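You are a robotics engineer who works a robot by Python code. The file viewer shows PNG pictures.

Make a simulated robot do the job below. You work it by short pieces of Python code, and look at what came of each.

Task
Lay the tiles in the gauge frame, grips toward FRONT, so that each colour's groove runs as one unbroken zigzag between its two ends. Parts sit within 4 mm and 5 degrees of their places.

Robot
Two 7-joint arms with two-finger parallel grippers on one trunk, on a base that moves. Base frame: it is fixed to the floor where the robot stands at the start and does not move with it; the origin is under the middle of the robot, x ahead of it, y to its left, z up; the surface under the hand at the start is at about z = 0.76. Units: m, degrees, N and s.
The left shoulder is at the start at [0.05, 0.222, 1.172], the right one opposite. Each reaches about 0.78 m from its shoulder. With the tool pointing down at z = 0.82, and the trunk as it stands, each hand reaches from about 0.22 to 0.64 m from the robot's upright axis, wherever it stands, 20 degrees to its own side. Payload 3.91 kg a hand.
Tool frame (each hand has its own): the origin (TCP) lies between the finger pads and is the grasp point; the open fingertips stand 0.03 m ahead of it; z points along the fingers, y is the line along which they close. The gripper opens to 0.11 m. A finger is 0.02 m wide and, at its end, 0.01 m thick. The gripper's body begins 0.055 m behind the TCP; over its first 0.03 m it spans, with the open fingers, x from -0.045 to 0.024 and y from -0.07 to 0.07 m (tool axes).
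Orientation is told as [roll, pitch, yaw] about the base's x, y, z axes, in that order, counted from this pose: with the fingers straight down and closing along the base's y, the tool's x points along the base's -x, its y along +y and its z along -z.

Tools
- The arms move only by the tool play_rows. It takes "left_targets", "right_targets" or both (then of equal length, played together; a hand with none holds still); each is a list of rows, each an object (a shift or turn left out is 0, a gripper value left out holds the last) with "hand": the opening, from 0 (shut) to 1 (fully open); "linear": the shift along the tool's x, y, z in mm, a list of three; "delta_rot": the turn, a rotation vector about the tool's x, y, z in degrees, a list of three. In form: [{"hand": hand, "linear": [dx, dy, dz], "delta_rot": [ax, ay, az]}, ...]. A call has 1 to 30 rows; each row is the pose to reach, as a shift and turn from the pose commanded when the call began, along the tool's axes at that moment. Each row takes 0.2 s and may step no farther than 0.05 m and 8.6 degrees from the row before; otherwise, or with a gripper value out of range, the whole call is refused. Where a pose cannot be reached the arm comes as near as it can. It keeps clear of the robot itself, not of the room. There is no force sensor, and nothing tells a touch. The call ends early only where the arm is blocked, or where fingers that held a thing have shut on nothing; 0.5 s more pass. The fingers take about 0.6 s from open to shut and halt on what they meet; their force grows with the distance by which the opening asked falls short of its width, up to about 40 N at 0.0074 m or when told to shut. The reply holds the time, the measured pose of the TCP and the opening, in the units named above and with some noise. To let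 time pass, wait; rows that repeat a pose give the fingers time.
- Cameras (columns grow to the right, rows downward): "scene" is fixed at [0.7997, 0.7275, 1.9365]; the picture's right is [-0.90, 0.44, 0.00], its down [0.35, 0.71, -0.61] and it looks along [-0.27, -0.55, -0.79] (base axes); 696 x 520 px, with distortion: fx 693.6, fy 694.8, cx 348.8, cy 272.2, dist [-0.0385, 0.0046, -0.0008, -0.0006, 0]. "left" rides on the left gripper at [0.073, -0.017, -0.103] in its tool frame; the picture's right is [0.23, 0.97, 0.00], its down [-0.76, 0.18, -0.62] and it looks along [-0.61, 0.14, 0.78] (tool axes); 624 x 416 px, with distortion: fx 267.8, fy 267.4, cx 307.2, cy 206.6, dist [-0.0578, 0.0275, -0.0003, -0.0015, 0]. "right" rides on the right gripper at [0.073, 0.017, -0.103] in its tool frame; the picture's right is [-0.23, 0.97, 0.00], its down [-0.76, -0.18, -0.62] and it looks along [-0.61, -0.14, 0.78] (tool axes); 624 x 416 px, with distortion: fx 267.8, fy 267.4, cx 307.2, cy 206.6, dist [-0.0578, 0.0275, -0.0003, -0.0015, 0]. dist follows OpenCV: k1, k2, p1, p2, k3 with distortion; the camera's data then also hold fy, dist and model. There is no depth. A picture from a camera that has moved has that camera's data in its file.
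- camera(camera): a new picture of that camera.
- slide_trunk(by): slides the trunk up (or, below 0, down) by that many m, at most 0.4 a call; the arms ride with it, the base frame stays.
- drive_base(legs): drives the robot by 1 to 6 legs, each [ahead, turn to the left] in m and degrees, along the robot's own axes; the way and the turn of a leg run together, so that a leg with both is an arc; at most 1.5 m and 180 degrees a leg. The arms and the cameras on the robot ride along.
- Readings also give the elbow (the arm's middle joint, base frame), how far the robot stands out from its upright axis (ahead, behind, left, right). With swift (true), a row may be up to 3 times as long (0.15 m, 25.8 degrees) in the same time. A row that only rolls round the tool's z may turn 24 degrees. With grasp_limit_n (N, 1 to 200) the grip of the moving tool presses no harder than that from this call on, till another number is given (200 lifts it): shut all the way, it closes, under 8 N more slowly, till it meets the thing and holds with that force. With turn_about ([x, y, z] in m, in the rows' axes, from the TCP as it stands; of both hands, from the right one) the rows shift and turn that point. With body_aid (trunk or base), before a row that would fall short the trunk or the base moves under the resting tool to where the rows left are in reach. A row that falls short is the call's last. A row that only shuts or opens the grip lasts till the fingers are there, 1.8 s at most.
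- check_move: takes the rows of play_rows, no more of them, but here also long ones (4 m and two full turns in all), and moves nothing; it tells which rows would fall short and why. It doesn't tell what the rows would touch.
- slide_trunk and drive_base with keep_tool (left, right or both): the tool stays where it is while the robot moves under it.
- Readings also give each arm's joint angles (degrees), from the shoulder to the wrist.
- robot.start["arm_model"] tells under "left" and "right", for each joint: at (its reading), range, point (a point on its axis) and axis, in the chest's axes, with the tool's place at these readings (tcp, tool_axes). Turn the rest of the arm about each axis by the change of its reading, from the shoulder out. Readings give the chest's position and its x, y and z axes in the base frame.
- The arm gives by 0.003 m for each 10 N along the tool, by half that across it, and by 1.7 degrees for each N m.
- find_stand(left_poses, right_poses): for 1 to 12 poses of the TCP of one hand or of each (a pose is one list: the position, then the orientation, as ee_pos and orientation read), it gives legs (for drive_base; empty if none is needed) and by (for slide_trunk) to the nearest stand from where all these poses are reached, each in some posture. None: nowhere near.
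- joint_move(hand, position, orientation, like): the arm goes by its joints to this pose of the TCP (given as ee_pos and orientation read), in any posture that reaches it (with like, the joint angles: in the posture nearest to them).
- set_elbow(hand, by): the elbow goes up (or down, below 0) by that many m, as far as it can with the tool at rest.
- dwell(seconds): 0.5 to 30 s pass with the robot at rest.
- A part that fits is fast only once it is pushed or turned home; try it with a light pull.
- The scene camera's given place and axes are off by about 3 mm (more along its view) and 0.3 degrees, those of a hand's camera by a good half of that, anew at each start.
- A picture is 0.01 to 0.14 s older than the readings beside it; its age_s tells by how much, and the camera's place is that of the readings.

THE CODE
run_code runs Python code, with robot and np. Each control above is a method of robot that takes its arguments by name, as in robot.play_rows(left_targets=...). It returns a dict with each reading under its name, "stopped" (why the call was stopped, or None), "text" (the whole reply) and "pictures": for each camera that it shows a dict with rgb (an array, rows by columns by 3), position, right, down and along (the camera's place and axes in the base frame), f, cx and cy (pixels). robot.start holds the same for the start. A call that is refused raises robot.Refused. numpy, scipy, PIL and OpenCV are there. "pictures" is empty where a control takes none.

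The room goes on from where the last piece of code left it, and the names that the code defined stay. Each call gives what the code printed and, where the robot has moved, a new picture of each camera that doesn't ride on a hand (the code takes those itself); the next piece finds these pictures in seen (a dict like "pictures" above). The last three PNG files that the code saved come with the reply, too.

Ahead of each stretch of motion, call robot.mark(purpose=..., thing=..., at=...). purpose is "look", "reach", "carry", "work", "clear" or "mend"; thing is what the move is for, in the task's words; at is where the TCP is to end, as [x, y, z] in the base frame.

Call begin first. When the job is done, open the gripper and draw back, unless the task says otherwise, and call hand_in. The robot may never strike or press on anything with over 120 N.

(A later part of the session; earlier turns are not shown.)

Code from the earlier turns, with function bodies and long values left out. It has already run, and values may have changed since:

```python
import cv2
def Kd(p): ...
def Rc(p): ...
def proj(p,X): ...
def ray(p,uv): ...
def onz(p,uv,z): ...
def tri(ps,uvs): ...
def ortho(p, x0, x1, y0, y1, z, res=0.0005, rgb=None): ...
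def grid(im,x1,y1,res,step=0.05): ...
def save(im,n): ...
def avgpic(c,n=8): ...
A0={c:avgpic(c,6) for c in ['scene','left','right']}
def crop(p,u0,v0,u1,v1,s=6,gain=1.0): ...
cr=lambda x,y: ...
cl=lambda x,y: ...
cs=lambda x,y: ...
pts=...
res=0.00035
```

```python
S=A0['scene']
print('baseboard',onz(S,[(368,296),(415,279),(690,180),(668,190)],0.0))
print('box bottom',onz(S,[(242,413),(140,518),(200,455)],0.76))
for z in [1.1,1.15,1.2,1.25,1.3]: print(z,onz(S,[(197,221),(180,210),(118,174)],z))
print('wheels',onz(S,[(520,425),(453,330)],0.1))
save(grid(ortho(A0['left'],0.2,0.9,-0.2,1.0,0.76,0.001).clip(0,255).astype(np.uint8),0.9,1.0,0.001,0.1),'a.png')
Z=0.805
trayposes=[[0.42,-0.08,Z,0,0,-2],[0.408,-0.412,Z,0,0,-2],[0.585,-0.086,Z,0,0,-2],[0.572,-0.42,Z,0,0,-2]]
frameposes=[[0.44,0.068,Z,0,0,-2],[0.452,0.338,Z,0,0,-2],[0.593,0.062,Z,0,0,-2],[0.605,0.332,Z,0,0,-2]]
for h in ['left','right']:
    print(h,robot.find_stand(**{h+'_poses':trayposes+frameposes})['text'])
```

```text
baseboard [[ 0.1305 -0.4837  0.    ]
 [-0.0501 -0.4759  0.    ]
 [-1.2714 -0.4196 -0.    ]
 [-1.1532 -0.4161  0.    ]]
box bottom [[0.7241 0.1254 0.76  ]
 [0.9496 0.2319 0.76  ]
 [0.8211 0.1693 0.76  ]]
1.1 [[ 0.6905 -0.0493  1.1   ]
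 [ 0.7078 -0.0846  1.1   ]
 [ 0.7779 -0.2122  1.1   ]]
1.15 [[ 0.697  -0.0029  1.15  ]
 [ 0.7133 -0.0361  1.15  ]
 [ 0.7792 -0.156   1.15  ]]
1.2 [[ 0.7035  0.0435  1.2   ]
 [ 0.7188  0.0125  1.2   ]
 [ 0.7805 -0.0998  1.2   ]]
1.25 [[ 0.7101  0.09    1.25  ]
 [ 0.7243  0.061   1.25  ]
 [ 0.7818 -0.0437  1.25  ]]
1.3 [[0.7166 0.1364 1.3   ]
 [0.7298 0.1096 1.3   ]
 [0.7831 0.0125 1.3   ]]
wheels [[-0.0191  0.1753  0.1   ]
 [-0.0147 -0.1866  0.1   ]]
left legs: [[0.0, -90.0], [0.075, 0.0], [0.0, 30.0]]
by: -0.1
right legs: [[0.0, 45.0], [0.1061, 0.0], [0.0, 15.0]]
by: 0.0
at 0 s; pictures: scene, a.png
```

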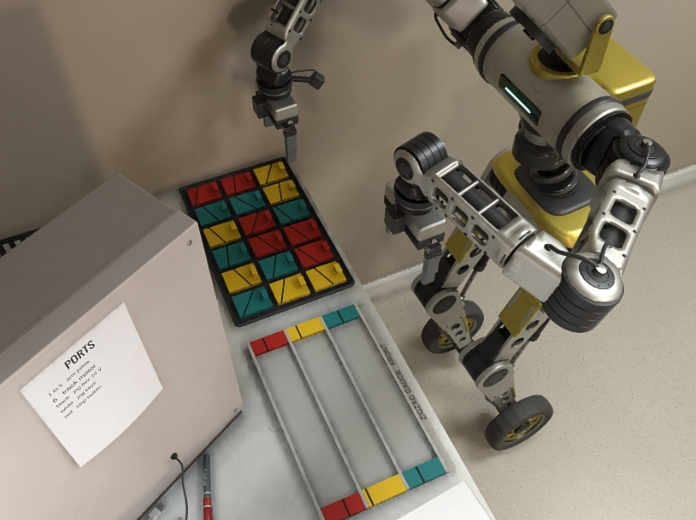

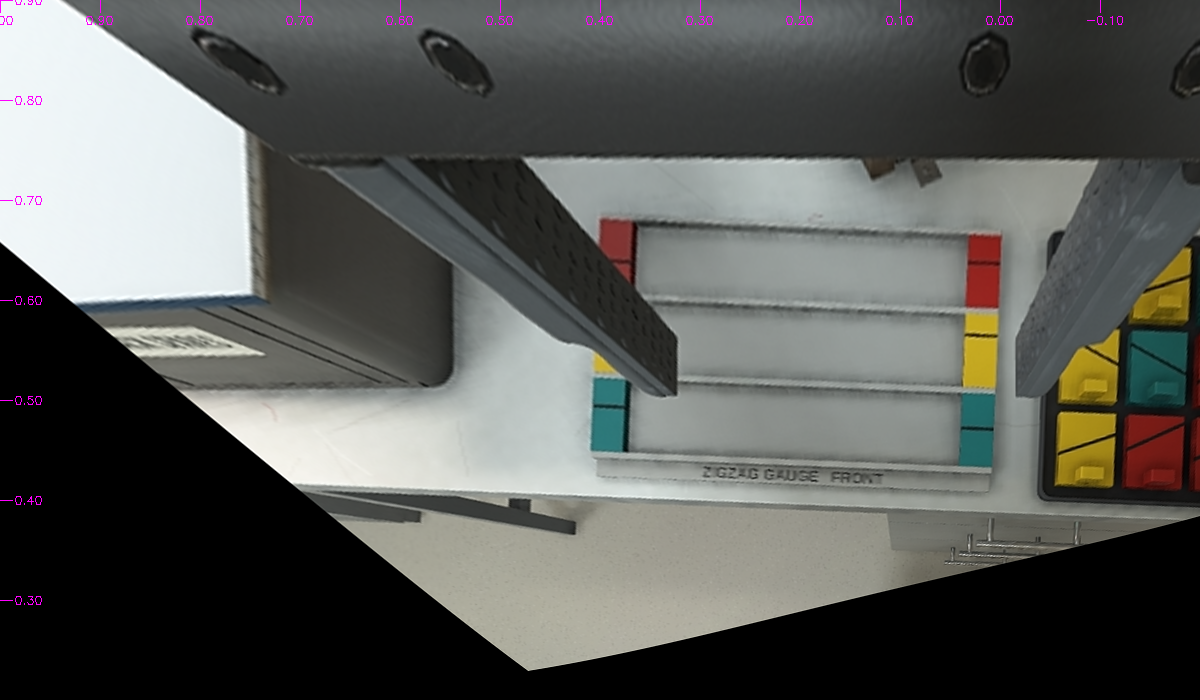

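```python
res=0.0003
for c in ['scene','left']:
    im=ortho(A0[c],0.40,0.69,-0.02,0.42,0.7735,res)
    save(grid(np.clip(im*1.2,0,255).astype(np.uint8),0.69,0.42,res,0.02),'o_'+c+'.png')
save(crop(A0['scene'],230,0,696,470,3),'c.png')
```

```text
at 0 s; pictures: o_scene.png, o_left.png, c.png
```

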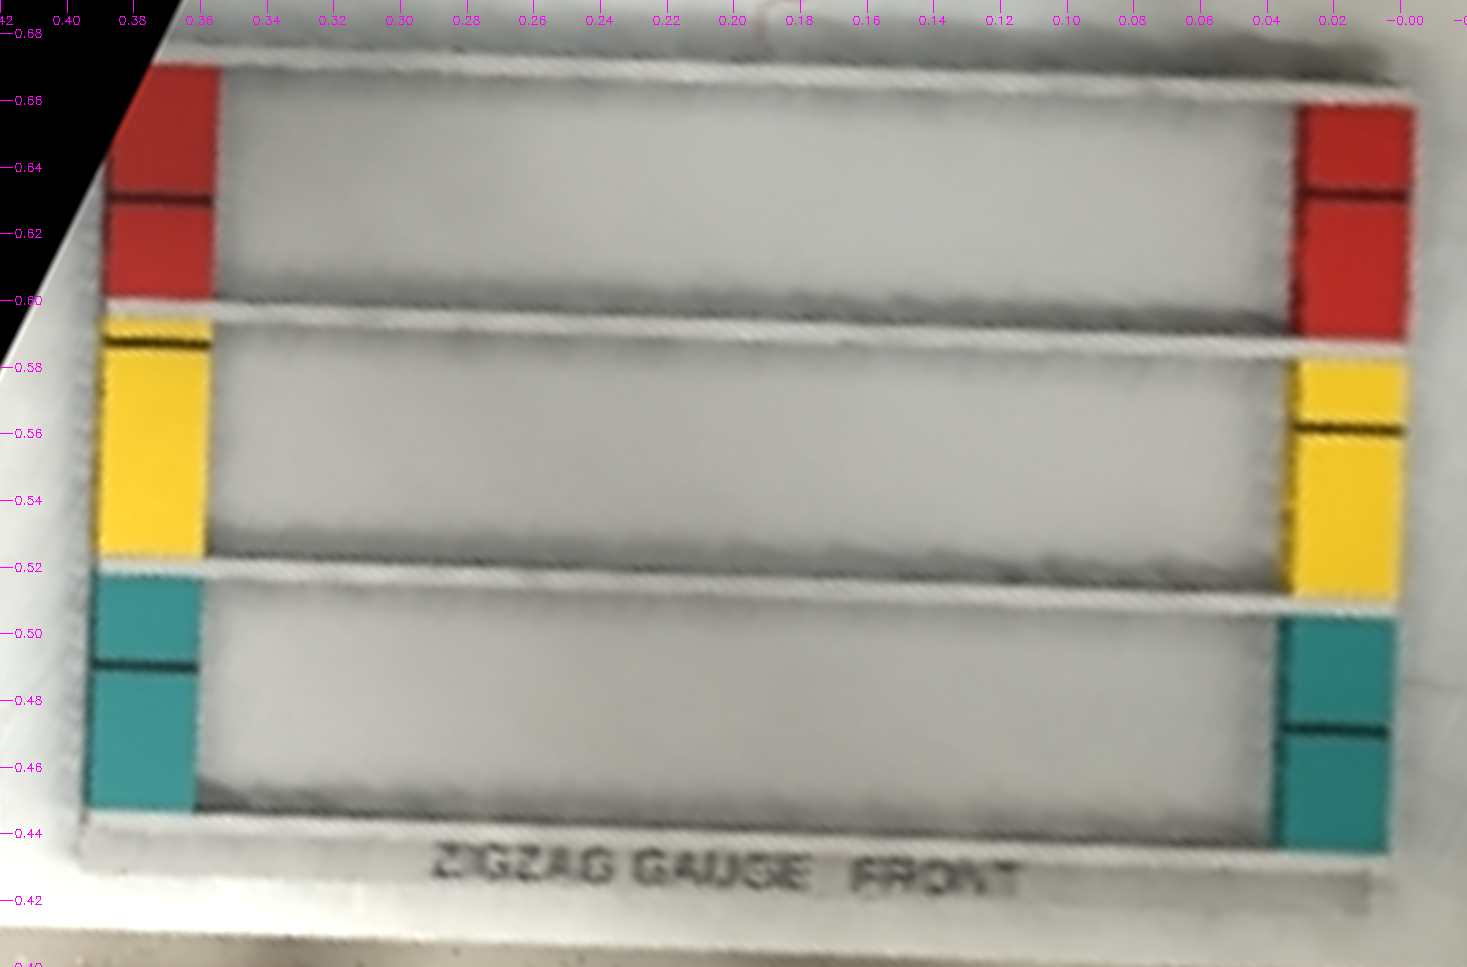

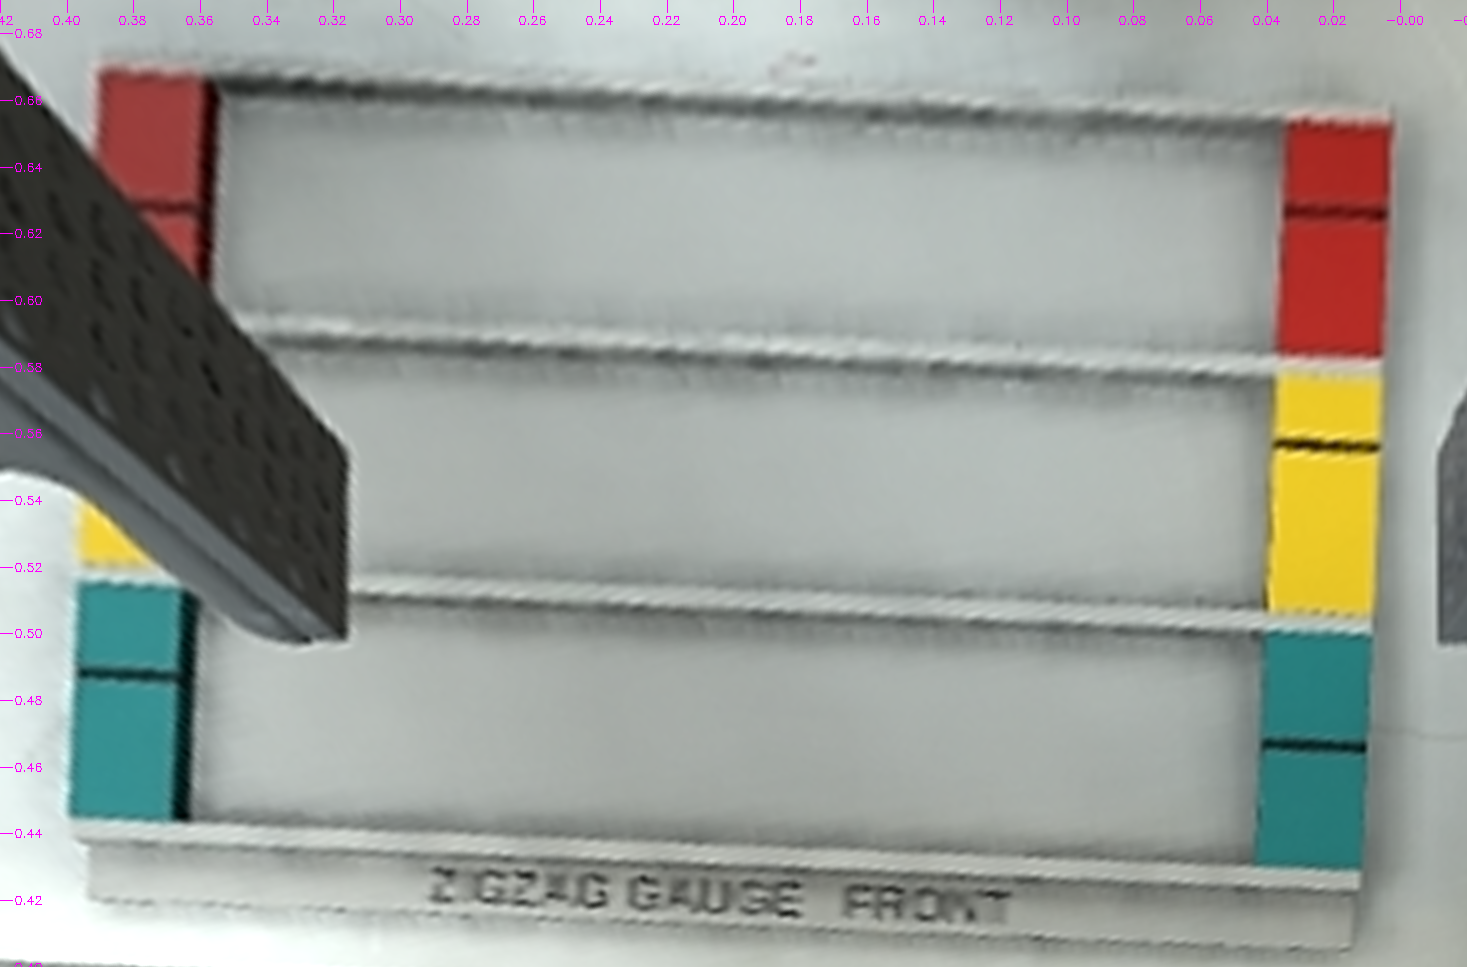

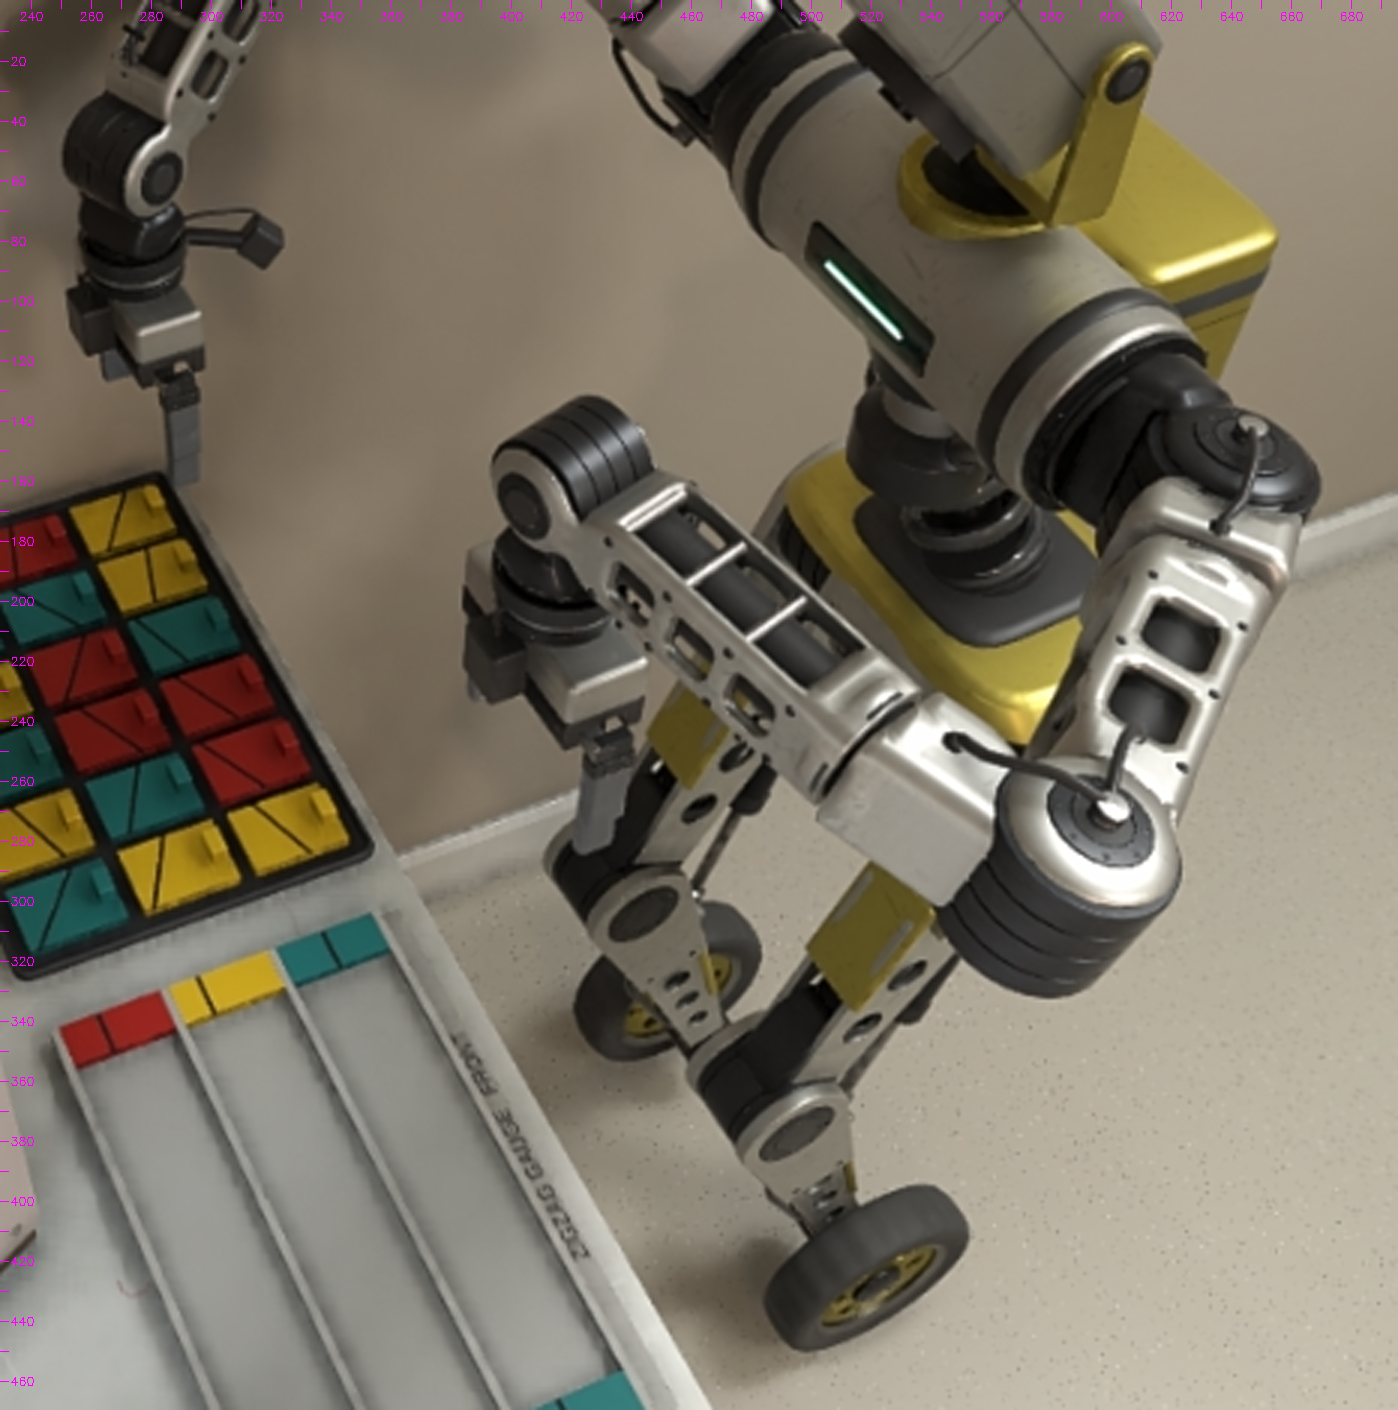

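```python
from scipy.spatial.transform import Rotation as Rot
from scipy.optimize import least_squares
AM=robot.start['arm_model']
R0=np.diag([-1.,1,-1])
def rpy2R(o): return Rot.from_euler('xyz',o,degrees=True).as_matrix()@R0
def R2rpy(R): return Rot.from_matrix(R@R0.T).as_euler('xyz',degrees=True)
def rodr(a,t):
    K=np.array([[0,-a[2],a[1]],[a[2],0,-a[0]],[-a[1],a[0],0]]);return np.eye(3)+np.sin(t)*K+(1-np.cos(t))*K@K
def fk(q,h='right'):
    m=AM[h];R=np.eye(3);t=np.zeros(3);ax=[];pt=[]
    for i in range(7):
        a=np.array(m['axis'][i]);a=a/np.linalg.norm(a);p=np.array(m['point'][i])
        ax.append(R@a);pt.append(R@p+t)
        Ri=rodr(a,np.radians(q[i]-m['at'][i]))
        t=t+R@(p-Ri@p);R=R@Ri
    return R@np.array(m['tcp'])+t,R@np.array(m['tool_axes']).T,np.array(ax),np.array(pt)
p,R,ax,pt=fk(np.zeros(7));print(p,R,ax,pt,sep='\n')
rng=np.array(AM['right']['range'])
def ik(pos,Rt,q0,h='right',it=60,null=0.3):
    q=np.array(q0,float);mid=rng.mean(1);half=(rng[:,1]-rng[:,0])/2
    for k in range(it):
        p,R,ax,pt=fk(q,h)
        e=np.r_[pos-p,0.3*Rot.from_matrix(Rt@R.T).as_rotvec()]
        J=np.r_[np.cross(ax,p-pt).T,0.3*ax.T]
        Ji=J.T@np.linalg.inv(J@J.T+1e-5*np.eye(6))
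        g=-((q-mid)/half)**5*null*(k<it-8)
        dq=Ji@e+(np.eye(7)-Ji@J)@g
        dq=np.degrees(dq);dq*=min(1,10/ (np.abs(dq).max()+1e-9))
        q=np.clip(q+dq,rng[:,0],rng[:,1])
    return q,np.linalg.norm(e),pt[3]
def tochest(pose,st):
    x,y,hd,z=st;Rz=Rot.from_euler('z',hd,degrees=True).as_matrix()
    return Rz.T@(np.array(pose[:3])-[x,y,z]),Rz.T@rpy2R(pose[3:]),Rz
seq=[frameposes[3],frameposes[1],frameposes[2],frameposes[0],trayposes[0],trayposes[2],trayposes[3],trayposes[1]]
for hd in [10,25,40,55]:
    c,s=np.cos(np.radians(hd)),np.sin(np.radians(hd))
    st=(0.24-0.05*c-0.222*s,-0.035-0.05*s+0.222*c,hd,1.1706)
    print('stand',np.round(st,3))
    q=np.array([96.9,38.3,83,112.7,80.6,98.3,104.6])
    for ps in seq:
        a,b,Rz=tochest(ps,st);q,e,el=ik(a,b,q)
        print('  ',ps[:2],np.round(q),round(e,4),'margin',round(np.min(np.minimum(q-rng[:,0],rng[:,1]-q))),np.round(Rz@el+[st[0],st[1],st[3]],2))
```

```text
[ 0.0499 -0.2221 -0.7756]
[[-1.     -0.     -0.0001]
 [-0.      1.     -0.0001]
 [ 0.0001 -0.0001 -1.    ]]
[[ 0.     -1.      0.    ]
 [-1.      0.      0.    ]
 [-0.0001 -0.     -1.    ]
 [ 0.     -1.     -0.    ]
 [-0.0001 -0.     -1.    ]
 [ 0.     -1.      0.0001]
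 [-0.0001 -0.0001 -1.    ]]
[[ 0.05   -0.1578  0.    ]
 [ 0.05   -0.2222  0.    ]
 [ 0.05   -0.2222 -0.0893]
 [ 0.07   -0.2221 -0.2976]
 [ 0.0499 -0.2221 -0.3898]
 [ 0.0499 -0.2221 -0.5856]
 [ 0.0499 -0.2221 -0.6406]]
stand [ 0.152  0.175 10.     1.171]
   [0.605, 0.332] [118. -23. 147. 106.  75.  32. 172.] 0.4641 margin 0 [0.47 0.11 1.29]
   [0.452, 0.338] [135. -23. 147. 144. 164.  34. 111.] 0.7104 margin 0 [0.43 0.11 1.35]
   [0.593, 0.062] [108. -23. 147. 104.  82.  34. 136.] 0.1286 margin 0 [0.49 0.12 1.24]
   [0.44, 0.068] [115. -23. 147. 144. 144.  35.  85.] 0.3011 margin 0 [0.48 0.11 1.27]
   [0.42, -0.08] [ 98. -23. 147. 136. 131.  50.  67.] 0.004 margin 0 [0.5  0.12 1.19]
   [0.585, -0.086] [ 97. -22. 135. 104.  94.  47. 110.] 0.0 margin 1 [0.5  0.11 1.19]
   [0.572, -0.42] [ 70.  29. 108.  55. 101.  74. 104.] 0.0 margin 39 [ 0.5  -0.15  1.08]
   [0.408, -0.412] [ 75.  31. 118.  88. 103.  70.  68.] 0.0 margin 29 [ 0.5  -0.16  1.1 ]
stand [ 0.101  0.145 25.     1.171]
   [0.605, 0.332] [ 93. -23. 136.  68.  68.  51. 172.] 0.1931 margin 0 [0.45 0.18 1.17]
   [0.452, 0.338] [133. -23. 147. 144. 136.  22. 153.] 0.6401 margin 0 [0.39 0.15 1.35]
   [0.593, 0.062] [102. -23. 143. 100.  85.  41. 138.] 0.0063 margin 0 [0.45 0.18 1.21]
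   [0.44, 0.068] [110. -23. 147. 134. 128.  36. 101.] 0.1648 margin 0 [0.44 0.17 1.25]
   [0.42, -0.08] [ 92. -15. 140. 136. 130.  57.  74.] 0.0 margin 7 [0.48 0.15 1.16]
   [0.585, -0.086] [ 88. -13. 123. 104. 101.  58. 112.] 0.0 margin 10 [0.48 0.14 1.15]
   [0.572, -0.42] [ 65.  43. 114.  55. 102.  75. 104.] 0.0 margin 33 [ 0.5  -0.15  1.07]
   [0.408, -0.412] [ 86.  52. 125.  88.  92.  58.  66.] 0.0 margin 22 [ 0.5  -0.18  1.15]
stand [ 0.059  0.103 40.     1.171]
   [0.605, 0.332] [ 77. -23. 103.  52.  87.  68. 172.] 0.1279 margin 0 [0.39 0.22 1.1 ]
   [0.452, 0.338] [108. -23. 147.  96.  75.  37. 172.] 0.2087 margin 0 [0.38 0.22 1.24]
   [0.593, 0.062] [ 92. -18. 127. 100.  95.  53. 138.] 0.0 margin 5 [0.41 0.21 1.17]
   [0.44, 0.068] [104. -23. 147. 130. 122.  41. 111.] 0.0513 margin 0 [0.38 0.22 1.22]
   [0.42, -0.08] [ 84.  -8. 135. 136. 130.  65.  82.] 0.0 margin 8 [0.45 0.17 1.13]
   [0.585, -0.086] [ 82.  -2. 118. 104. 106.  65. 114.] 0.0 margin 21 [0.47 0.15 1.12]
   [0.572, -0.42] [ 55.  55. 125.  55. 104.  76. 104.] 0.0 margin 22 [ 0.5  -0.15  1.07]
   [0.408, -0.412] [126.  74. 104.  88.  74.  42.  68.] 0.0 margin 43 [ 0.47 -0.22  1.2 ]
stand [ 0.029  0.051 55.     1.171]
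   [0.605, 0.332] [ 76. -15. 102.  51.  91.  69. 172.] 0.146 margin 0 [0.35 0.23 1.1 ]
   [0.452, 0.338] [ 99. -23. 141.  87.  77.  45. 172.] 0.0993 margin 0 [0.31 0.25 1.2 ]
   [0.593, 0.062] [ 86.  -7. 120. 100. 101.  61. 139.] 0.0 margin 16 [0.4  0.22 1.14]
   [0.44, 0.068] [100. -16. 145. 130. 121.  45. 116.] 0.0 margin 2 [0.35 0.24 1.21]
   [0.42, -0.08] [ 79.   2. 133. 136. 130.  71.  87.] 0.0 margin 8 [0.43 0.19 1.1 ]
   [0.585, -0.086] [ 81.  12. 119. 104. 107.  67. 114.] 0.0 margin 28 [0.47 0.15 1.11]
   [0.572, -0.42] [ 23.  59. 139.  55. 121.  84. 108.] 0.0 margin 8 [ 0.48 -0.15  1.03]
   [0.408, -0.412] [119.  85.  99.  88.  85.  52.  66.] 0.0 margin 48 [ 0.49 -0.2   1.17]
at 0 s; pictures: none, as the robot has not moved
```

```python
SH=np.array([0.05,-0.2222,0]);L1=0.2976;OFF=0.02;L2=0.288;L3=0.19
wrap=lambda a:(a+180)%360-180
def Ry(t): return rodr([0,1,0],t)
def allik(pos,Rt,psis=np.arange(-180,180,5)):
    W=pos-Rt[:,2]*L3-SH;d=np.linalg.norm(W)
    a=np.hypot(L1,OFF);b=np.hypot(L2,OFF)
    cs_=(d*d-a*a-b*b)/(2*a*b)
    if abs(cs_)>1: return []
    q4=np.arccos(cs_)+np.arctan2(OFF,L1)+np.arctan2(OFF,L2)
    E0=np.array([OFF,0,-L1]);R4=Ry(-q4);W0=E0+R4@np.array([-OFF,0,-L2])
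    w0=W0/np.linalg.norm(W0);e0=E0-w0*(E0@w0);e0/=np.linalg.norm(e0);B0=np.c_[w0,e0,np.cross(w0,e0)]
    w=W/d;dn=np.array([0,0,-1.]);dn=dn-w*(dn@w);dn/=np.linalg.norm(dn);out=np.cross(dn,w)
    res=[]
    for ps in psis:
        e=np.cos(np.radians(ps))*dn+np.sin(np.radians(ps))*out
        R3=np.c_[w,e,np.cross(w,e)]@B0.T
        s=-Rot.from_matrix(R3).as_euler('YXZ',degrees=True)
        Rw=(R3@R4).T@Rt@R0.T
        t=-Rot.from_matrix(Rw).as_euler('ZYZ',degrees=True)
        for i,ss in enumerate([s,[wrap(s[0]+180),wrap(180-s[1]),wrap(s[2]+180)]]):
            for j,tt in enumerate([t,[wrap(t[0]+180),-t[1],wrap(t[2]+180)]]):
                q=np.r_[ss,np.degrees(q4),tt]
                res.append((ps,i,j,q,np.min(np.minimum(q-rng[:,0],rng[:,1]-q)),SH+R3@E0))
    return res
def spans(v):
    if not v: return '-'
    o=[];a=b=v[0]
    for x in v[1:]:
        if x==b+5:b=x
        else:o.append((a,b));a=b=x
    o.append((a,b));return ' '.join('%d..%d'%t for t in o)
r=allik(np.array(AM['right']['tcp']),R0);print([ (x[0],x[1],x[2],x[3].round()) for x in r if np.abs(x[3]-AM['right']['at']).max()<8])
def report(st,seq,yaw=None):
    print('stand',np.round(st,3))
    for ps in seq:
        ps=list(ps)
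        if yaw is not None: ps[5]=yaw
        a,b,Rz=tochest(ps,st);r=allik(a,b)
        print('  ',ps[:3],'q4',r[0][3][3].round() if r else None,' | '.join('%s%s %s'%('AB'[i],'-+'[j],spans([x[0] for x in r if x[1]==i and x[2]==j and x[4]>2])) for i in (0,1) for j in (0,1)))
def standfor(hd,sx=0.24,sy=-0.035,z=1.1706):
    c,s=np.cos(np.radians(hd)),np.sin(np.radians(hd))
    return (sx-0.05*c-0.222*s,sy-0.05*s+0.222*c,hd,z)
for hd in [10,25,40,55,70]: report(standfor(hd),seq)
```

```text
[(np.int64(140), 1, 0, array([-42., 141.,  17., 102., 126., -52.,  26.])), (np.int64(145), 1, 0, array([-41., 144.,  13., 102., 131., -49.,  23.])), (np.int64(150), 1, 0, array([-40., 148.,   9., 102., 136., -46.,  19.]))]
stand [ 0.152  0.175 10.     1.171]
   [0.605, 0.332, 0.805] q4 51.0 A- 15..140 | A+ 20..140 | B- - | B+ -
   [0.452, 0.338, 0.805] q4 83.0 A- 0..130 | A+ 20..130 | B- - | B+ -
   [0.593, 0.062, 0.805] q4 100.0 A- -25..-20 20..130 | A+ 20..130 | B- - | B+ -
   [0.44, 0.068, 0.805] q4 130.0 A- 30..125 | A+ 30..125 | B- - | B+ -
   [0.42, -0.08, 0.805] q4 136.0 A- 25..115 | A+ 25..115 | B- 140..165 | B+ 140..165
   [0.585, -0.086, 0.805] q4 104.0 A- -135..-130 -35..-25 25..125 | A+ -135..-130 -35..-25 25..125 | B- - | B+ -
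   [0.572, -0.42, 0.805] q4 55.0 A- -145..135 | A+ -145..-20 20..135 | B- - | B+ -
   [0.408, -0.412, 0.805] q4 88.0 A- -170..90 170..170 | A+ -180..-20 20..90 170..175 | B- -170..-155 45..170 | B+ -180..-155 45..175
stand [ 0.101  0.145 25.     1.171]
   [0.605, 0.332, 0.805] q4 51.0 A- -15..140 | A+ 20..140 | B- - | B+ -
   [0.452, 0.338, 0.805] q4 83.0 A- -10..145 | A+ 20..145 | B- - | B+ -
   [0.593, 0.062, 0.805] q4 100.0 A- -30..-20 20..130 | A+ 20..130 | B- - | B+ -
   [0.44, 0.068, 0.805] q4 130.0 A- 30..120 | A+ 30..120 | B- - | B+ -
   [0.42, -0.08, 0.805] q4 136.0 A- -125..-110 25..105 | A+ -125..-110 25..105 | B- -180..-180 115..175 | B+ 115..165
   [0.585, -0.086, 0.805] q4 104.0 A- -140..-85 -60..-25 25..120 | A+ -140..-85 -60..-25 25..120 | B- 130..170 | B+ 130..170
   [0.572, -0.42, 0.805] q4 55.0 A- -150..120 | A+ -150..-20 20..120 | B- 50..70 130..165 | B+ -180..-180 50..70 130..175
   [0.408, -0.412, 0.805] q4 88.0 A- -170..85 | A+ -170..-20 20..85 | B- -170..-145 75..170 | B+ -180..-145 75..175
stand [ 0.059  0.103 40.     1.171]
   [0.605, 0.332, 0.805] q4 51.0 A- -140..-140 -40..140 | A+ -140..-140 -40..-20 20..140 | B- - | B+ -
   [0.452, 0.338, 0.805] q4 83.0 A- -15..140 | A+ 20..140 | B- - | B+ -
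   [0.593, 0.062, 0.805] q4 100.0 A- -140..-110 -45..-20 20..125 | A+ -140..-110 -45..-35 20..125 | B- 155..160 | B+ 155..160
   [0.44, 0.068, 0.805] q4 130.0 A- 30..115 | A+ 30..115 | B- - | B+ -
   [0.42, -0.08, 0.805] q4 136.0 A- -130..-85 25..90 150..155 | A+ -130..-85 25..90 150..155 | B- -180..-180 -170..-165 110..175 | B+ -165..-165 110..165
   [0.585, -0.086, 0.805] q4 104.0 A- -150..-25 25..105 | A+ -150..-25 25..105 | B- -175..-170 115..175 | B+ -175..-170 115..175
   [0.572, -0.42, 0.805] q4 55.0 A- -165..100 | A+ -175..-20 20..100 | B- -165..-160 25..165 | B+ -180..-160 25..175
   [0.408, -0.412, 0.805] q4 88.0 A- -150..75 | A+ -150..-20 20..75 | B- -170..-135 115..170 | B+ -180..-135 115..175
stand [ 0.029  0.051 55.     1.171]
   [0.605, 0.332, 0.805] q4 51.0 A- -140..140 | A+ -140..-20 20..140 | B- - | B+ -
   [0.452, 0.338, 0.805] q4 83.0 A- -25..135 | A+ -25..-20 20..135 | B- - | B+ -
   [0.593, 0.062, 0.805] q4 100.0 A- -145..-20 20..115 | A+ -145..-35 20..115 | B- 125..175 | B+ -180..-180 125..175
   [0.44, 0.068, 0.805] q4 130.0 A- -125..-125 30..115 | A+ -125..-125 30..115 | B- 125..165 | B+ 125..165
   [0.42, -0.08, 0.805] q4 136.0 A- -180..-180 -170..-50 25..80 165..175 | A+ -165..-50 25..80 165..165 | B- -180..-180 -170..-160 90..175 | B+ -165..-160 90..165
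   [0.585, -0.086, 0.805] q4 104.0 A- -175..-25 25..95 155..175 | A+ -175..-25 25..95 155..175 | B- -175..-155 55..175 | B+ -175..-155 55..175
   [0.572, -0.42, 0.805] q4 55.0 A- -145..-130 -80..85 | A+ -145..-130 -80..-20 20..85 | B- -155..-140 0..155 | B+ -155..-140 20..155
   [0.408, -0.412, 0.805] q4 88.0 A- -125..-110 -45..75 | A+ -125..-110 -45..-20 20..75 | B- -135..-125 150..160 | B+ -135..-125 150..160
stand [ 0.014 -0.006 70.     1.171]
   [0.605, 0.332, 0.805] q4 51.0 A- -140..140 | A+ -140..-20 20..140 | B- - | B+ -
   [0.452, 0.338, 0.805] q4 84.0 A- -135..-130 -40..135 | A+ -135..-130 -40..-20 20..135 | B- - | B+ -
   [0.593, 0.062, 0.805] q4 100.0 A- -160..-20 20..105 | A+ -160..-35 20..105 | B- -175..-160 110..175 | B+ -180..-180 -170..-160 110..175
   [0.44, 0.068, 0.805] q4 130.0 A- -135..-100 30..100 | A+ -135..-100 30..100 | B- -180..-180 110..165 175..175 | B+ 110..170
   [0.42, -0.08, 0.805] q4 136.0 A- -180..-180 -170..-25 25..75 | A+ -165..-25 25..75 | B- -180..-180 -170..-150 110..175 | B+ -165..-150 110..165
   [0.585, -0.086, 0.805] q4 104.0 A- -175..-25 25..85 175..175 | A+ -175..-25 25..85 175..175 | B- -175..-150 70..175 | B+ -175..-150 70..175
   [0.572, -0.42, 0.805] q4 55.0 A- -120..-105 -25..75 | A+ -120..-105 -25..-20 20..75 | B- -135..-105 -30..5 115..145 | B+ -135..-105 -30..-20 115..145
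   [0.408, -0.412, 0.805] q4 88.0 A- -110..-100 -10..75 | A+ -110..-100 20..75 | B- -120..-100 | B+ -120..-100
at 0 s; pictures: none, as the robot has not moved
```

```python
def sol(ps,st,psi,i=0,j=0):
    a,b,Rz=tochest(ps,st);r=[x for x in allik(a,b,[psi]) if x[1]==i and x[2]==j]
    if not r: return None
    return r[0][3],r[0][4],Rz@r[0][5]+[st[0],st[1],st[3]]
st=(0.0287,0.041,55,1.1706)
for psi in (40,60):
  print('psi',psi)
  for ps in seq:
    q,m,el=sol(ps,st,psi);q2,m2,_=sol(ps,st,psi,0,1)
    print('  ',ps[:2],q.round(),round(m),q2[4:].round(),round(m2),el.round(2))
def w_of(q,st):
    p,R,ax,pt=fk(q);Rz=Rot.from_euler('z',st[2],degrees=True).as_matrix();o=np.array([st[0],st[1],st[3]])
    return Rz@p+o,Rz@R,pt@Rz.T+o
q0=np.array(AM['right']['at'])
for j in (0,1):
    q1=sol([0.42,-0.21,0.88,0,0,-2],st,60,0,j)[0];print(q1.round())
    for t in np.linspace(0,1,9):
        p,R,pt=w_of(q0+(q1-q0)*t,st);print('   ',p.round(2),R[:,2].round(2),pt[3].round(2))
```

```text
psi 40
   [0.605, 0.332] [ 52.  22. -32.  46.  38. -90.  63.] 25 [-142.   90. -117.] 22 [0.45 0.09 1.01]
   [0.452, 0.338] [  38.   21.  -38.   81.   37. -101.   88.] 14 [-143.  101.  -92.] 14 [0.42 0.05 0.96]
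   [0.593, 0.062] [  -2.   37.   16.   99.   37. -105.   50.] 10 [-143.  105. -130.] 10 [ 0.4  -0.14  0.93]
   [0.44, 0.068] [ -19.   30.    9.  129.   33. -108.   70.] 7 [-147.  108. -110.] 7 [ 0.32 -0.19  0.92]
   [0.42, -0.08] [ -38.    4.   44.  137.   29. -107.   30.] 7 [-151.  107. -150.] 7 [ 0.17 -0.2   0.93]
   [0.585, -0.086] [ -20.   30.   45.  105.   37. -106.   28.] 9 [-143.  106. -152.] 9 [ 0.33 -0.2   0.93]
   [0.572, -0.42] [-36.  38.  88.  58.  37. -94. -28.] 21 [-143.   94.  152.] 20 [ 0.33 -0.27  0.99]
   [0.408, -0.412] [ -38.    9.  100.   91.   37. -103.  -35.] 12 [-143.  103.  145.] 12 [ 0.19 -0.23  0.94]
psi 60
   [0.605, 0.332] [ 58.  27. -53.  46.  56. -84.  68.] 31 [-124.   84. -112.] 31 [0.48 0.08 1.04]
   [0.452, 0.338] [ 48.  29. -58.  81.  54. -91.  98.] 24 [-126.   91.  -82.] 24 [0.46 0.05 1.  ]
   [0.593, 0.062] [ -5.  51.   5.  99.  52. -94.  61.] 21 [-128.   94. -119.] 21 [ 0.43 -0.18  0.98]
   [0.44, 0.068] [-21.  47.   0. 129.  44. -97.  84.] 15 [-136.   97.  -96.] 15 [ 0.39 -0.22  0.98]
   [0.42, -0.08] [-50.  18.  38. 137.  39. -96.  46.] 7 [-141.   96. -134.] 7 [ 0.2  -0.27  0.98]
   [0.585, -0.086] [-33.  41.  40. 105.  51. -95.  40.] 20 [-129.   95. -140.] 20 [ 0.35 -0.25  0.98]
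   [0.572, -0.42] [-48.  39.  78.  58.  55. -87. -21.] 18 [-125.   87.  159.] 13 [ 0.31 -0.29  1.02]
   [0.408, -0.412] [-52.   8.  87.  91.  53. -93. -25.] 14 [-127.   93.  155.] 14 [ 0.16 -0.27  0.99]
[ -54.    6.   75.  134.   57. -107.   18.]
    [0.54 0.22 0.97] [ 0.  0. -1.] [0.48 0.   1.35]
    [0.52 0.19 0.96] [-0.14  0.04 -0.99] [ 0.51 -0.06  1.3 ]
    [0.52 0.16 0.95] [-0.22  0.11 -0.97] [ 0.52 -0.13  1.24]
    [0.52 0.13 0.95] [-0.23  0.2  -0.95] [ 0.5  -0.19  1.18]
    [0.53 0.08 0.94] [-0.19  0.28 -0.94] [ 0.46 -0.24  1.12]
    [0.53 0.02 0.92] [-0.1   0.31 -0.95] [ 0.4  -0.28  1.07]
    [ 0.52 -0.05  0.91] [-0.    0.27 -0.96] [ 0.32 -0.3   1.03]
    [ 0.49 -0.13  0.89] [ 0.04  0.16 -0.99] [ 0.23 -0.29  1.  ]
    [ 0.42 -0.21  0.88] [ 0. -0. -1.] [ 0.15 -0.27  1.  ]
[ -54.    6.   75.  134. -123.  107. -162.]
    [0.54 0.22 0.97] [ 0.  0. -1.] [0.48 0.   1.35]
    [0.58 0.27 0.98] [ 0.15  0.46 -0.87] [ 0.51 -0.06  1.3 ]
    [0.59 0.3  1.04] [ 0.15  0.85 -0.5 ] [ 0.52 -0.13  1.24]
    [0.57 0.28 1.11] [ 0.02  1.   -0.07] [ 0.5  -0.19  1.18]
    [0.52 0.21 1.14] [-0.2   0.97  0.13] [ 0.46 -0.24  1.12]
    [0.49 0.14 1.1 ] [-0.33  0.94 -0.02] [ 0.4  -0.28  1.07]
    [0.48 0.07 1.01] [-0.23  0.88 -0.42] [ 0.32 -0.3   1.03]
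    [ 0.48 -0.05  0.92] [-0.01  0.57 -0.82] [ 0.23 -0.29  1.  ]
    [ 0.42 -0.21  0.88] [-0. -0. -1.] [ 0.15 -0.27  1.  ]
at 0 s; pictures: none, as the robot has not moved
```

```python
th=np.radians(-2.15);ex=np.array([np.cos(th),np.sin(th)]);ey=np.array([-np.sin(th),np.cos(th)])
gr0={(r,c):np.array([0.5017,-0.0829])+(r-1)*0.0825*ex-c*0.0668*ey for r in range(3) for c in range(6)}
pl0={(l,k):np.array([0.440,0.070])+l*0.0763*ex+(5-k)*0.0542*ey for l in range(3) for k in range(6)}
for hd,sx in [(25,0.235),(35,0.235),(45,0.235),(55,0.235)]:
    st=standfor(hd,sx,-0.045);o=[]
    for k,g in list(gr0.items())+list(pl0.items()):
        for z in (0.805,0.84):
            a,b,Rz=tochest([g[0],g[1],z,0,0,-2],st);r=[x for x in allik(a,b,np.arange(20,130,10)) if x[1]==0 and x[2]==0]
            mm=[np.min(np.delete(np.minimum(x[3]-rng[:,0],rng[:,1]-x[3]),3)) for x in r]
            o.append((round(max(mm)),int(r[int(np.argmax(mm))][0]),g.round(2).tolist(),z,round(r[0][3][3])))
    o.sort();print(np.round(st,3),o[:5],max(x[4] for x in o),min(x[4] for x in o))
```

```text
[ 0.096  0.135 25.     1.171] [(13, 60, [0.41, -0.21], 0.84, 130), (14, 60, [0.41, -0.28], 0.84, 120), (14, 70, [0.42, -0.15], 0.84, 137), (15, 60, [0.41, -0.35], 0.84, 108), (18, 60, [0.41, -0.41], 0.84, 94)] 141 44
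[ 0.067  0.108 35.     1.171] [(13, 60, [0.41, -0.21], 0.84, 130), (13, 60, [0.42, -0.15], 0.84, 137), (14, 60, [0.41, -0.28], 0.84, 120), (15, 60, [0.41, -0.41], 0.84, 94), (15, 60, [0.41, -0.35], 0.84, 108)] 141 44
[ 0.043  0.077 45.     1.171] [(12, 60, [0.41, -0.41], 0.84, 94), (13, 60, [0.41, -0.21], 0.84, 130), (13, 60, [0.42, -0.15], 0.84, 137), (13, 60, [0.42, -0.08], 0.84, 141), (14, 60, [0.41, -0.35], 0.84, 108)] 141 44
[ 0.024  0.041 55.     1.171] [(12, 50, [0.41, -0.41], 0.84, 94), (13, 60, [0.41, -0.35], 0.84, 108), (13, 60, [0.41, -0.21], 0.84, 130), (13, 60, [0.42, -0.15], 0.84, 137), (13, 60, [0.42, -0.08], 0.84, 141)] 141 44
at 0 s; pictures: none, as the robot has not moved
```

```python
robot.mark(purpose='reach',thing='tiles and gauge frame',at=[0.546,0.211,0.976])
r=robot.drive_base(legs=[[0,54],[0.052,0]])
print(r['text']);last=r
A1={c:avgpic(c,6) for c in ['right','left']}
print(A1['right']['position'])
save(cv2.resize(A1['right']['rgb'],None,fx=2,fy=2,interpolation=cv2.INTER_CUBIC),'a.png')
res=0.0003
im=ortho(A1['right'],0.40,0.69,-0.02,0.42,0.7735,res)
save(grid(np.clip(im*1.1,0,255).astype(np.uint8),0.69,0.42,res,0.02),'b.png')
```

```text
clock: 3.6
left_ee_pos: [0.1596, 0.4246, 1.0586]
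left_orientation: [0.1, -0.1, 53.8]
left_finger_gap: 0.11
left_joint angles: [96.9, 38.3, -82.9, 112.7, -80.6, 98.3, -104.6]
left_elbow: [-0.1139, 0.5073, 1.2041]
right_ee_pos: [0.5452, 0.2103, 0.9747]
right_orientation: [0.0, 0.0, 53.8]
right_finger_gap: 0.1101
right_joint angles: [-40.7, 145.6, 11.8, 101.6, 132.2, -48.3, 21.9]
right_elbow: [0.4754, -0.0044, 1.3459]
trunk travel left (down, up): [-0.414, 0.069]
robot x, y, heading: [0.0314, 0.0445, 53.9]
stands out: [0.489, 0.293, 0.452, 0.456]
chest position: [0.0299, 0.0428, 1.1729]
chest axes: [[0.5904, 0.8071, -0.0007], [-0.8071, 0.5904, 0.0], [0.0004, 0.0006, 1.0]]
[0.488  0.1616 1.0785]
at 4 s; pictures: scene, a.png, b.png
```

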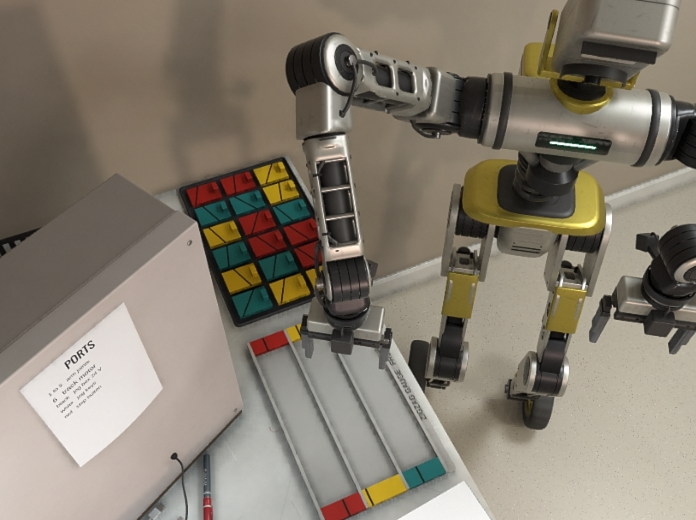

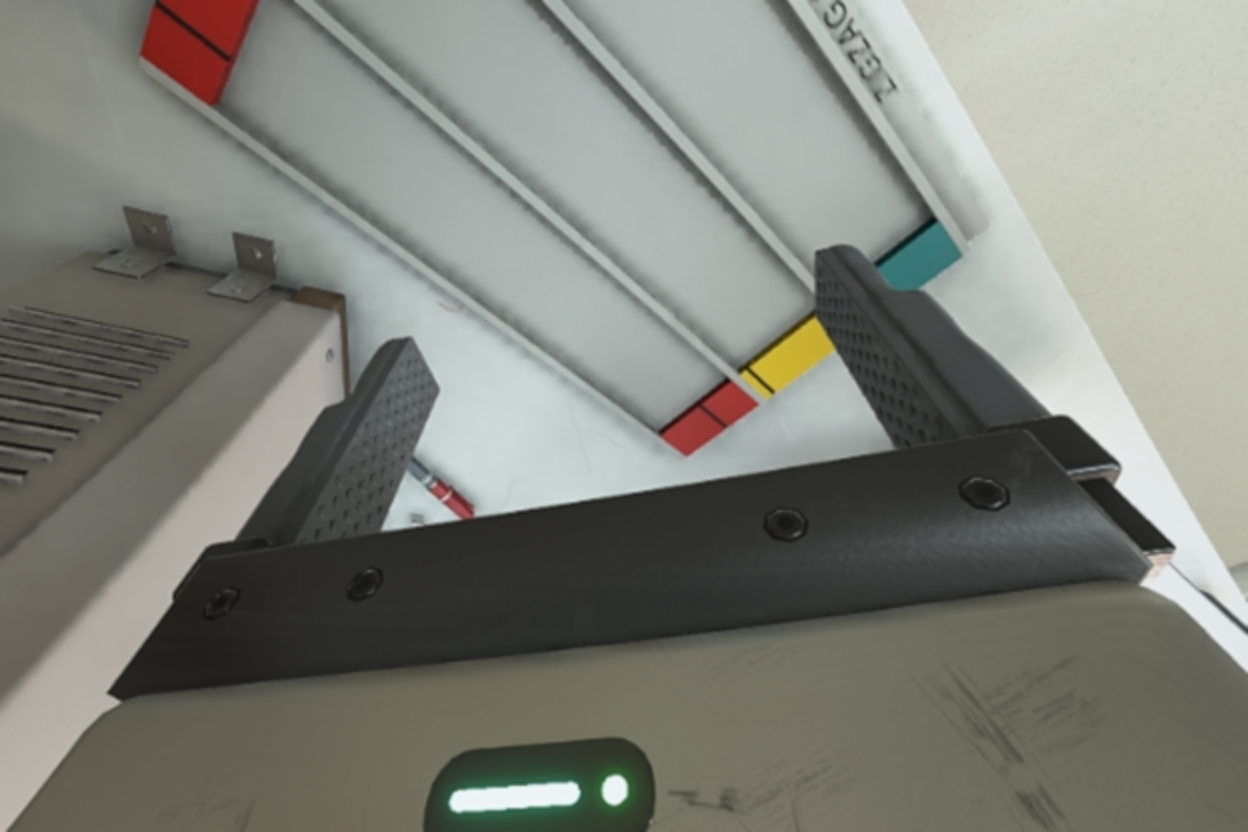

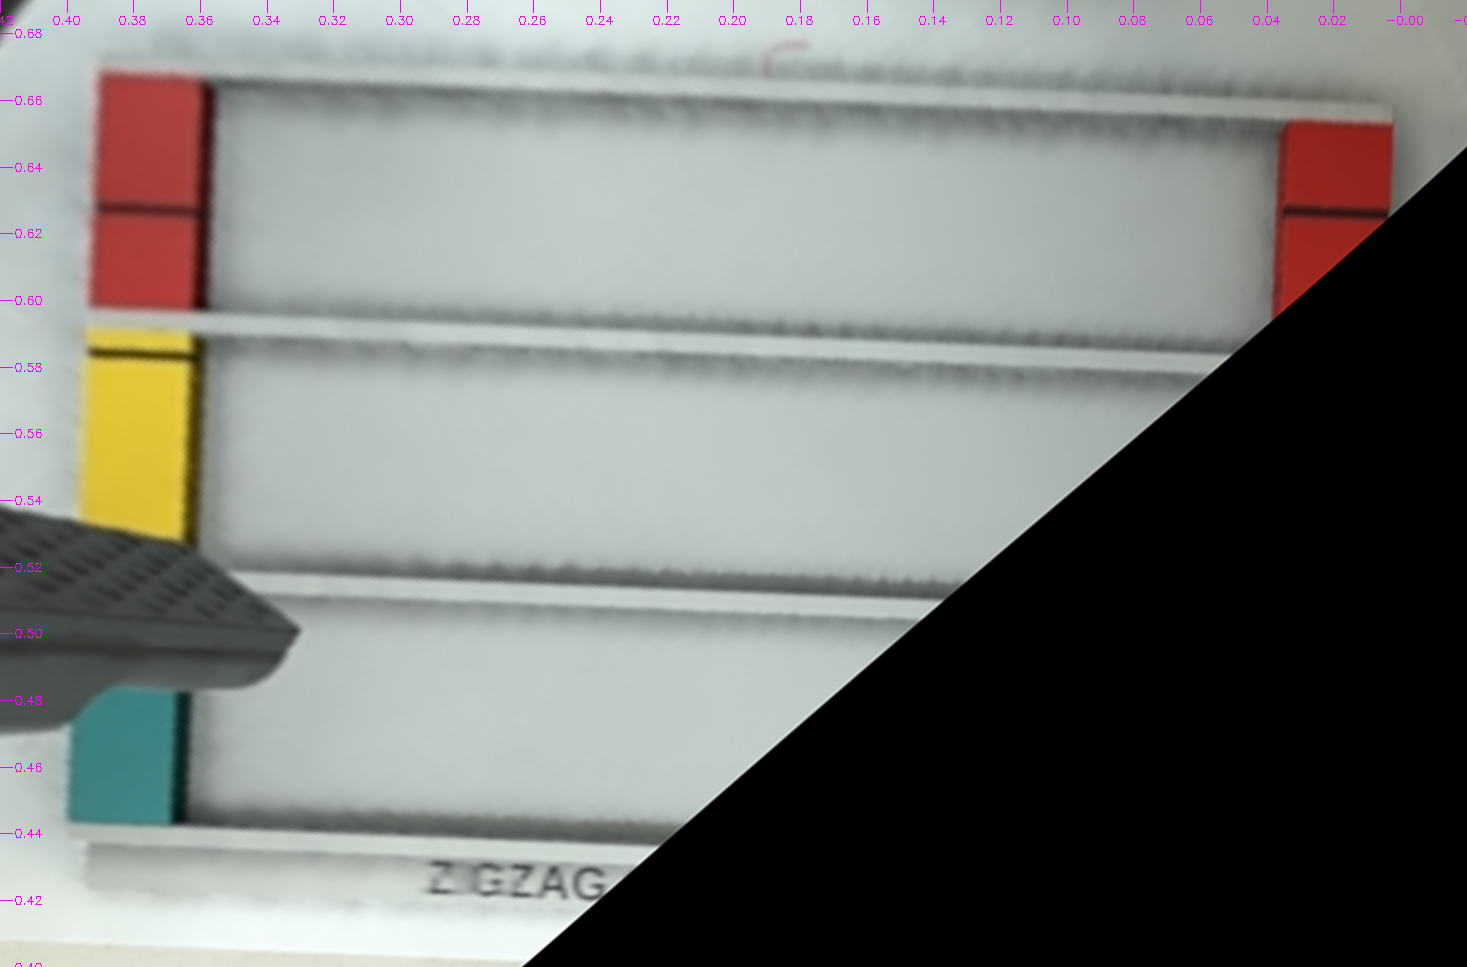

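```python
def stand(r):
    c=r['chest position'];a=r['chest axes'][0]
    return (c[0],c[1],np.degrees(np.arctan2(a[1],a[0])),c[2])
st=stand(last);g=gr0[(0,2)];print(g)
q1=sol([g[0],g[1],0.86,0,0,-2.15],st,60)[0];print(q1)
for t in np.linspace(0,1,6):
    p,R,pt=w_of(q0+(q1-q0)*t,st);print('   ',p.round(2),R[:,2].round(2),pt[3].round(2))
robot.mark(purpose='reach',thing='red tile 1',at=[g[0],g[1],0.805])
r=robot.joint_move(hand='right',position=[g[0],g[1],0.86],orientation=[0,0,-2.15],like=q1.tolist())
print(r['text']);last=r
A2=avgpic('right',6)
print({k:v for k,v in A2.items() if k!='rgb'})
save(cv2.resize(A2['rgb'],None,fx=2,fy=2,interpolation=cv2.INTER_CUBIC),'a.png')
```

```text
[ 0.4142 -0.2133]
[ -53.1984    4.5213   70.7572  132.9444   52.7564 -104.2596   15.01  ]
    [0.55 0.21 0.98] [ 0.  0. -1.] [ 0.48 -0.    1.35]
    [0.53 0.16 0.95] [-0.19  0.09 -0.98] [ 0.52 -0.11  1.27]
    [0.53 0.11 0.94] [-0.2   0.23 -0.95] [ 0.49 -0.21  1.17]
    [0.54 0.03 0.92] [-0.09  0.31 -0.95] [ 0.4  -0.28  1.07]
    [ 0.51 -0.09  0.89] [ 0.04  0.23 -0.97] [ 0.27 -0.3   1.01]
    [ 0.41 -0.21  0.86] [ 0. -0. -1.] [ 0.14 -0.26  0.99]
clock: 8.8
left_ee_pos: [0.1594, 0.4245, 1.0589]
left_orientation: [0.1, -0.1, 53.8]
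left_finger_gap: 0.11
left_joint angles: [96.9, 38.3, -83.0, 112.7, -80.7, 98.2, -104.6]
left_elbow: [-0.1139, 0.5073, 1.2041]
right_ee_pos: [0.4141, -0.2138, 0.8604]
right_orientation: [0.0, 0.0, -2.2]
right_finger_gap: 0.1101
right_joint angles: [-53.7, 4.6, 70.6, 133.3, 53.1, -104.1, 15.5]
right_elbow: [0.1375, -0.2637, 0.9913]
trunk travel left (down, up): [-0.414, 0.069]
robot x, y, heading: [0.0316, 0.0447, 53.9]
stands out: [0.43, 0.293, 0.452, 0.511]
chest position: [0.0297, 0.0425, 1.1732]
chest axes: [[0.5904, 0.8071, 0.0], [-0.8071, 0.5904, 0.0], [0.0, 0.0, 1.0]]
{'position': array([ 0.3402, -0.1921,  0.9635]), 'right': array([0.2659, 0.964 , 0.0001]), 'down': array([ 0.7546, -0.2082,  0.6224]), 'along': array([ 0.5999, -0.1654, -0.7827]), 'f': 267.8, 'cx': 307.2, 'cy': 206.6, 'fy': 267.4, 'dist': array([-0.0578,  0.0275, -0.0003, -0.0015,  0.    ]), 'model': 'radial', 'age_s': 0.036}
at 9 s; pictures: scene, a.png
```

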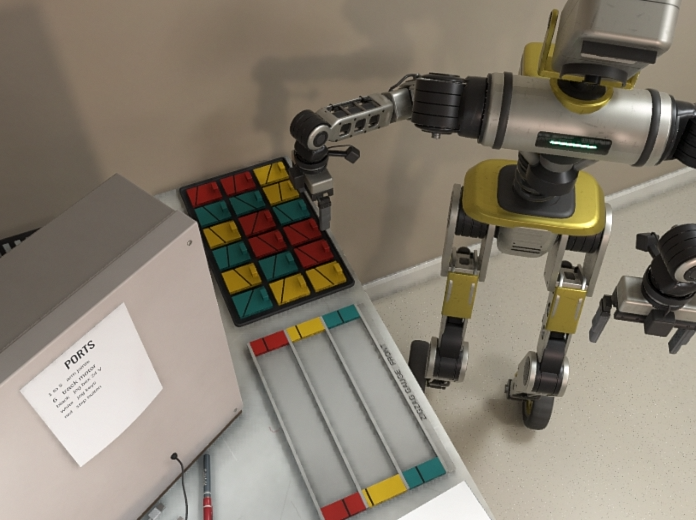

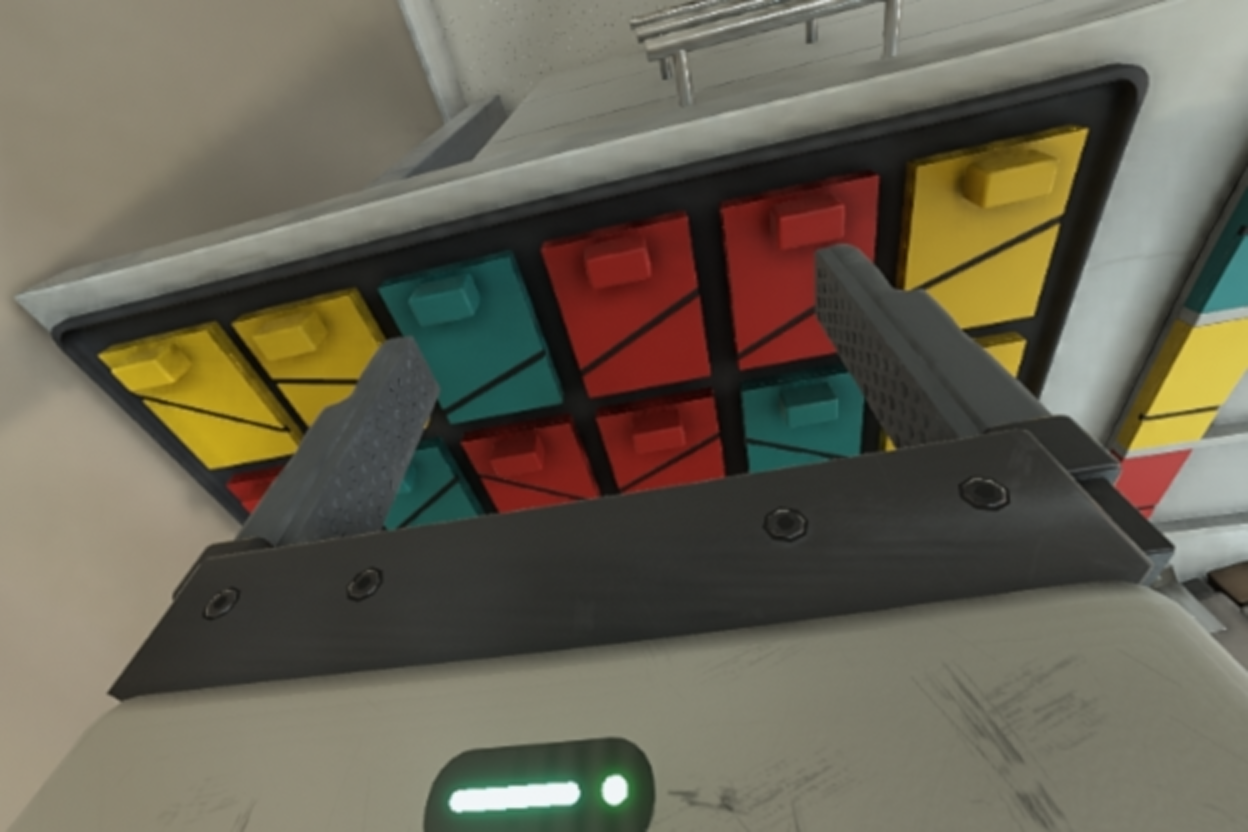

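```python
save(crop(A2,250,80,450,210,7,1.4),'a.png')
save(crop(A2,420,30,624,230,6,1.2),'b.png')
res=0.0003
im=ortho(A2,0.37,0.57,-0.47,-0.03,0.772,res)
save(grid(np.clip(im*1.3,0,255).astype(np.uint8),0.57,-0.03,res,0.02),'c.png')
```

```text
at 9 s; pictures: a.png, b.png, c.png
```

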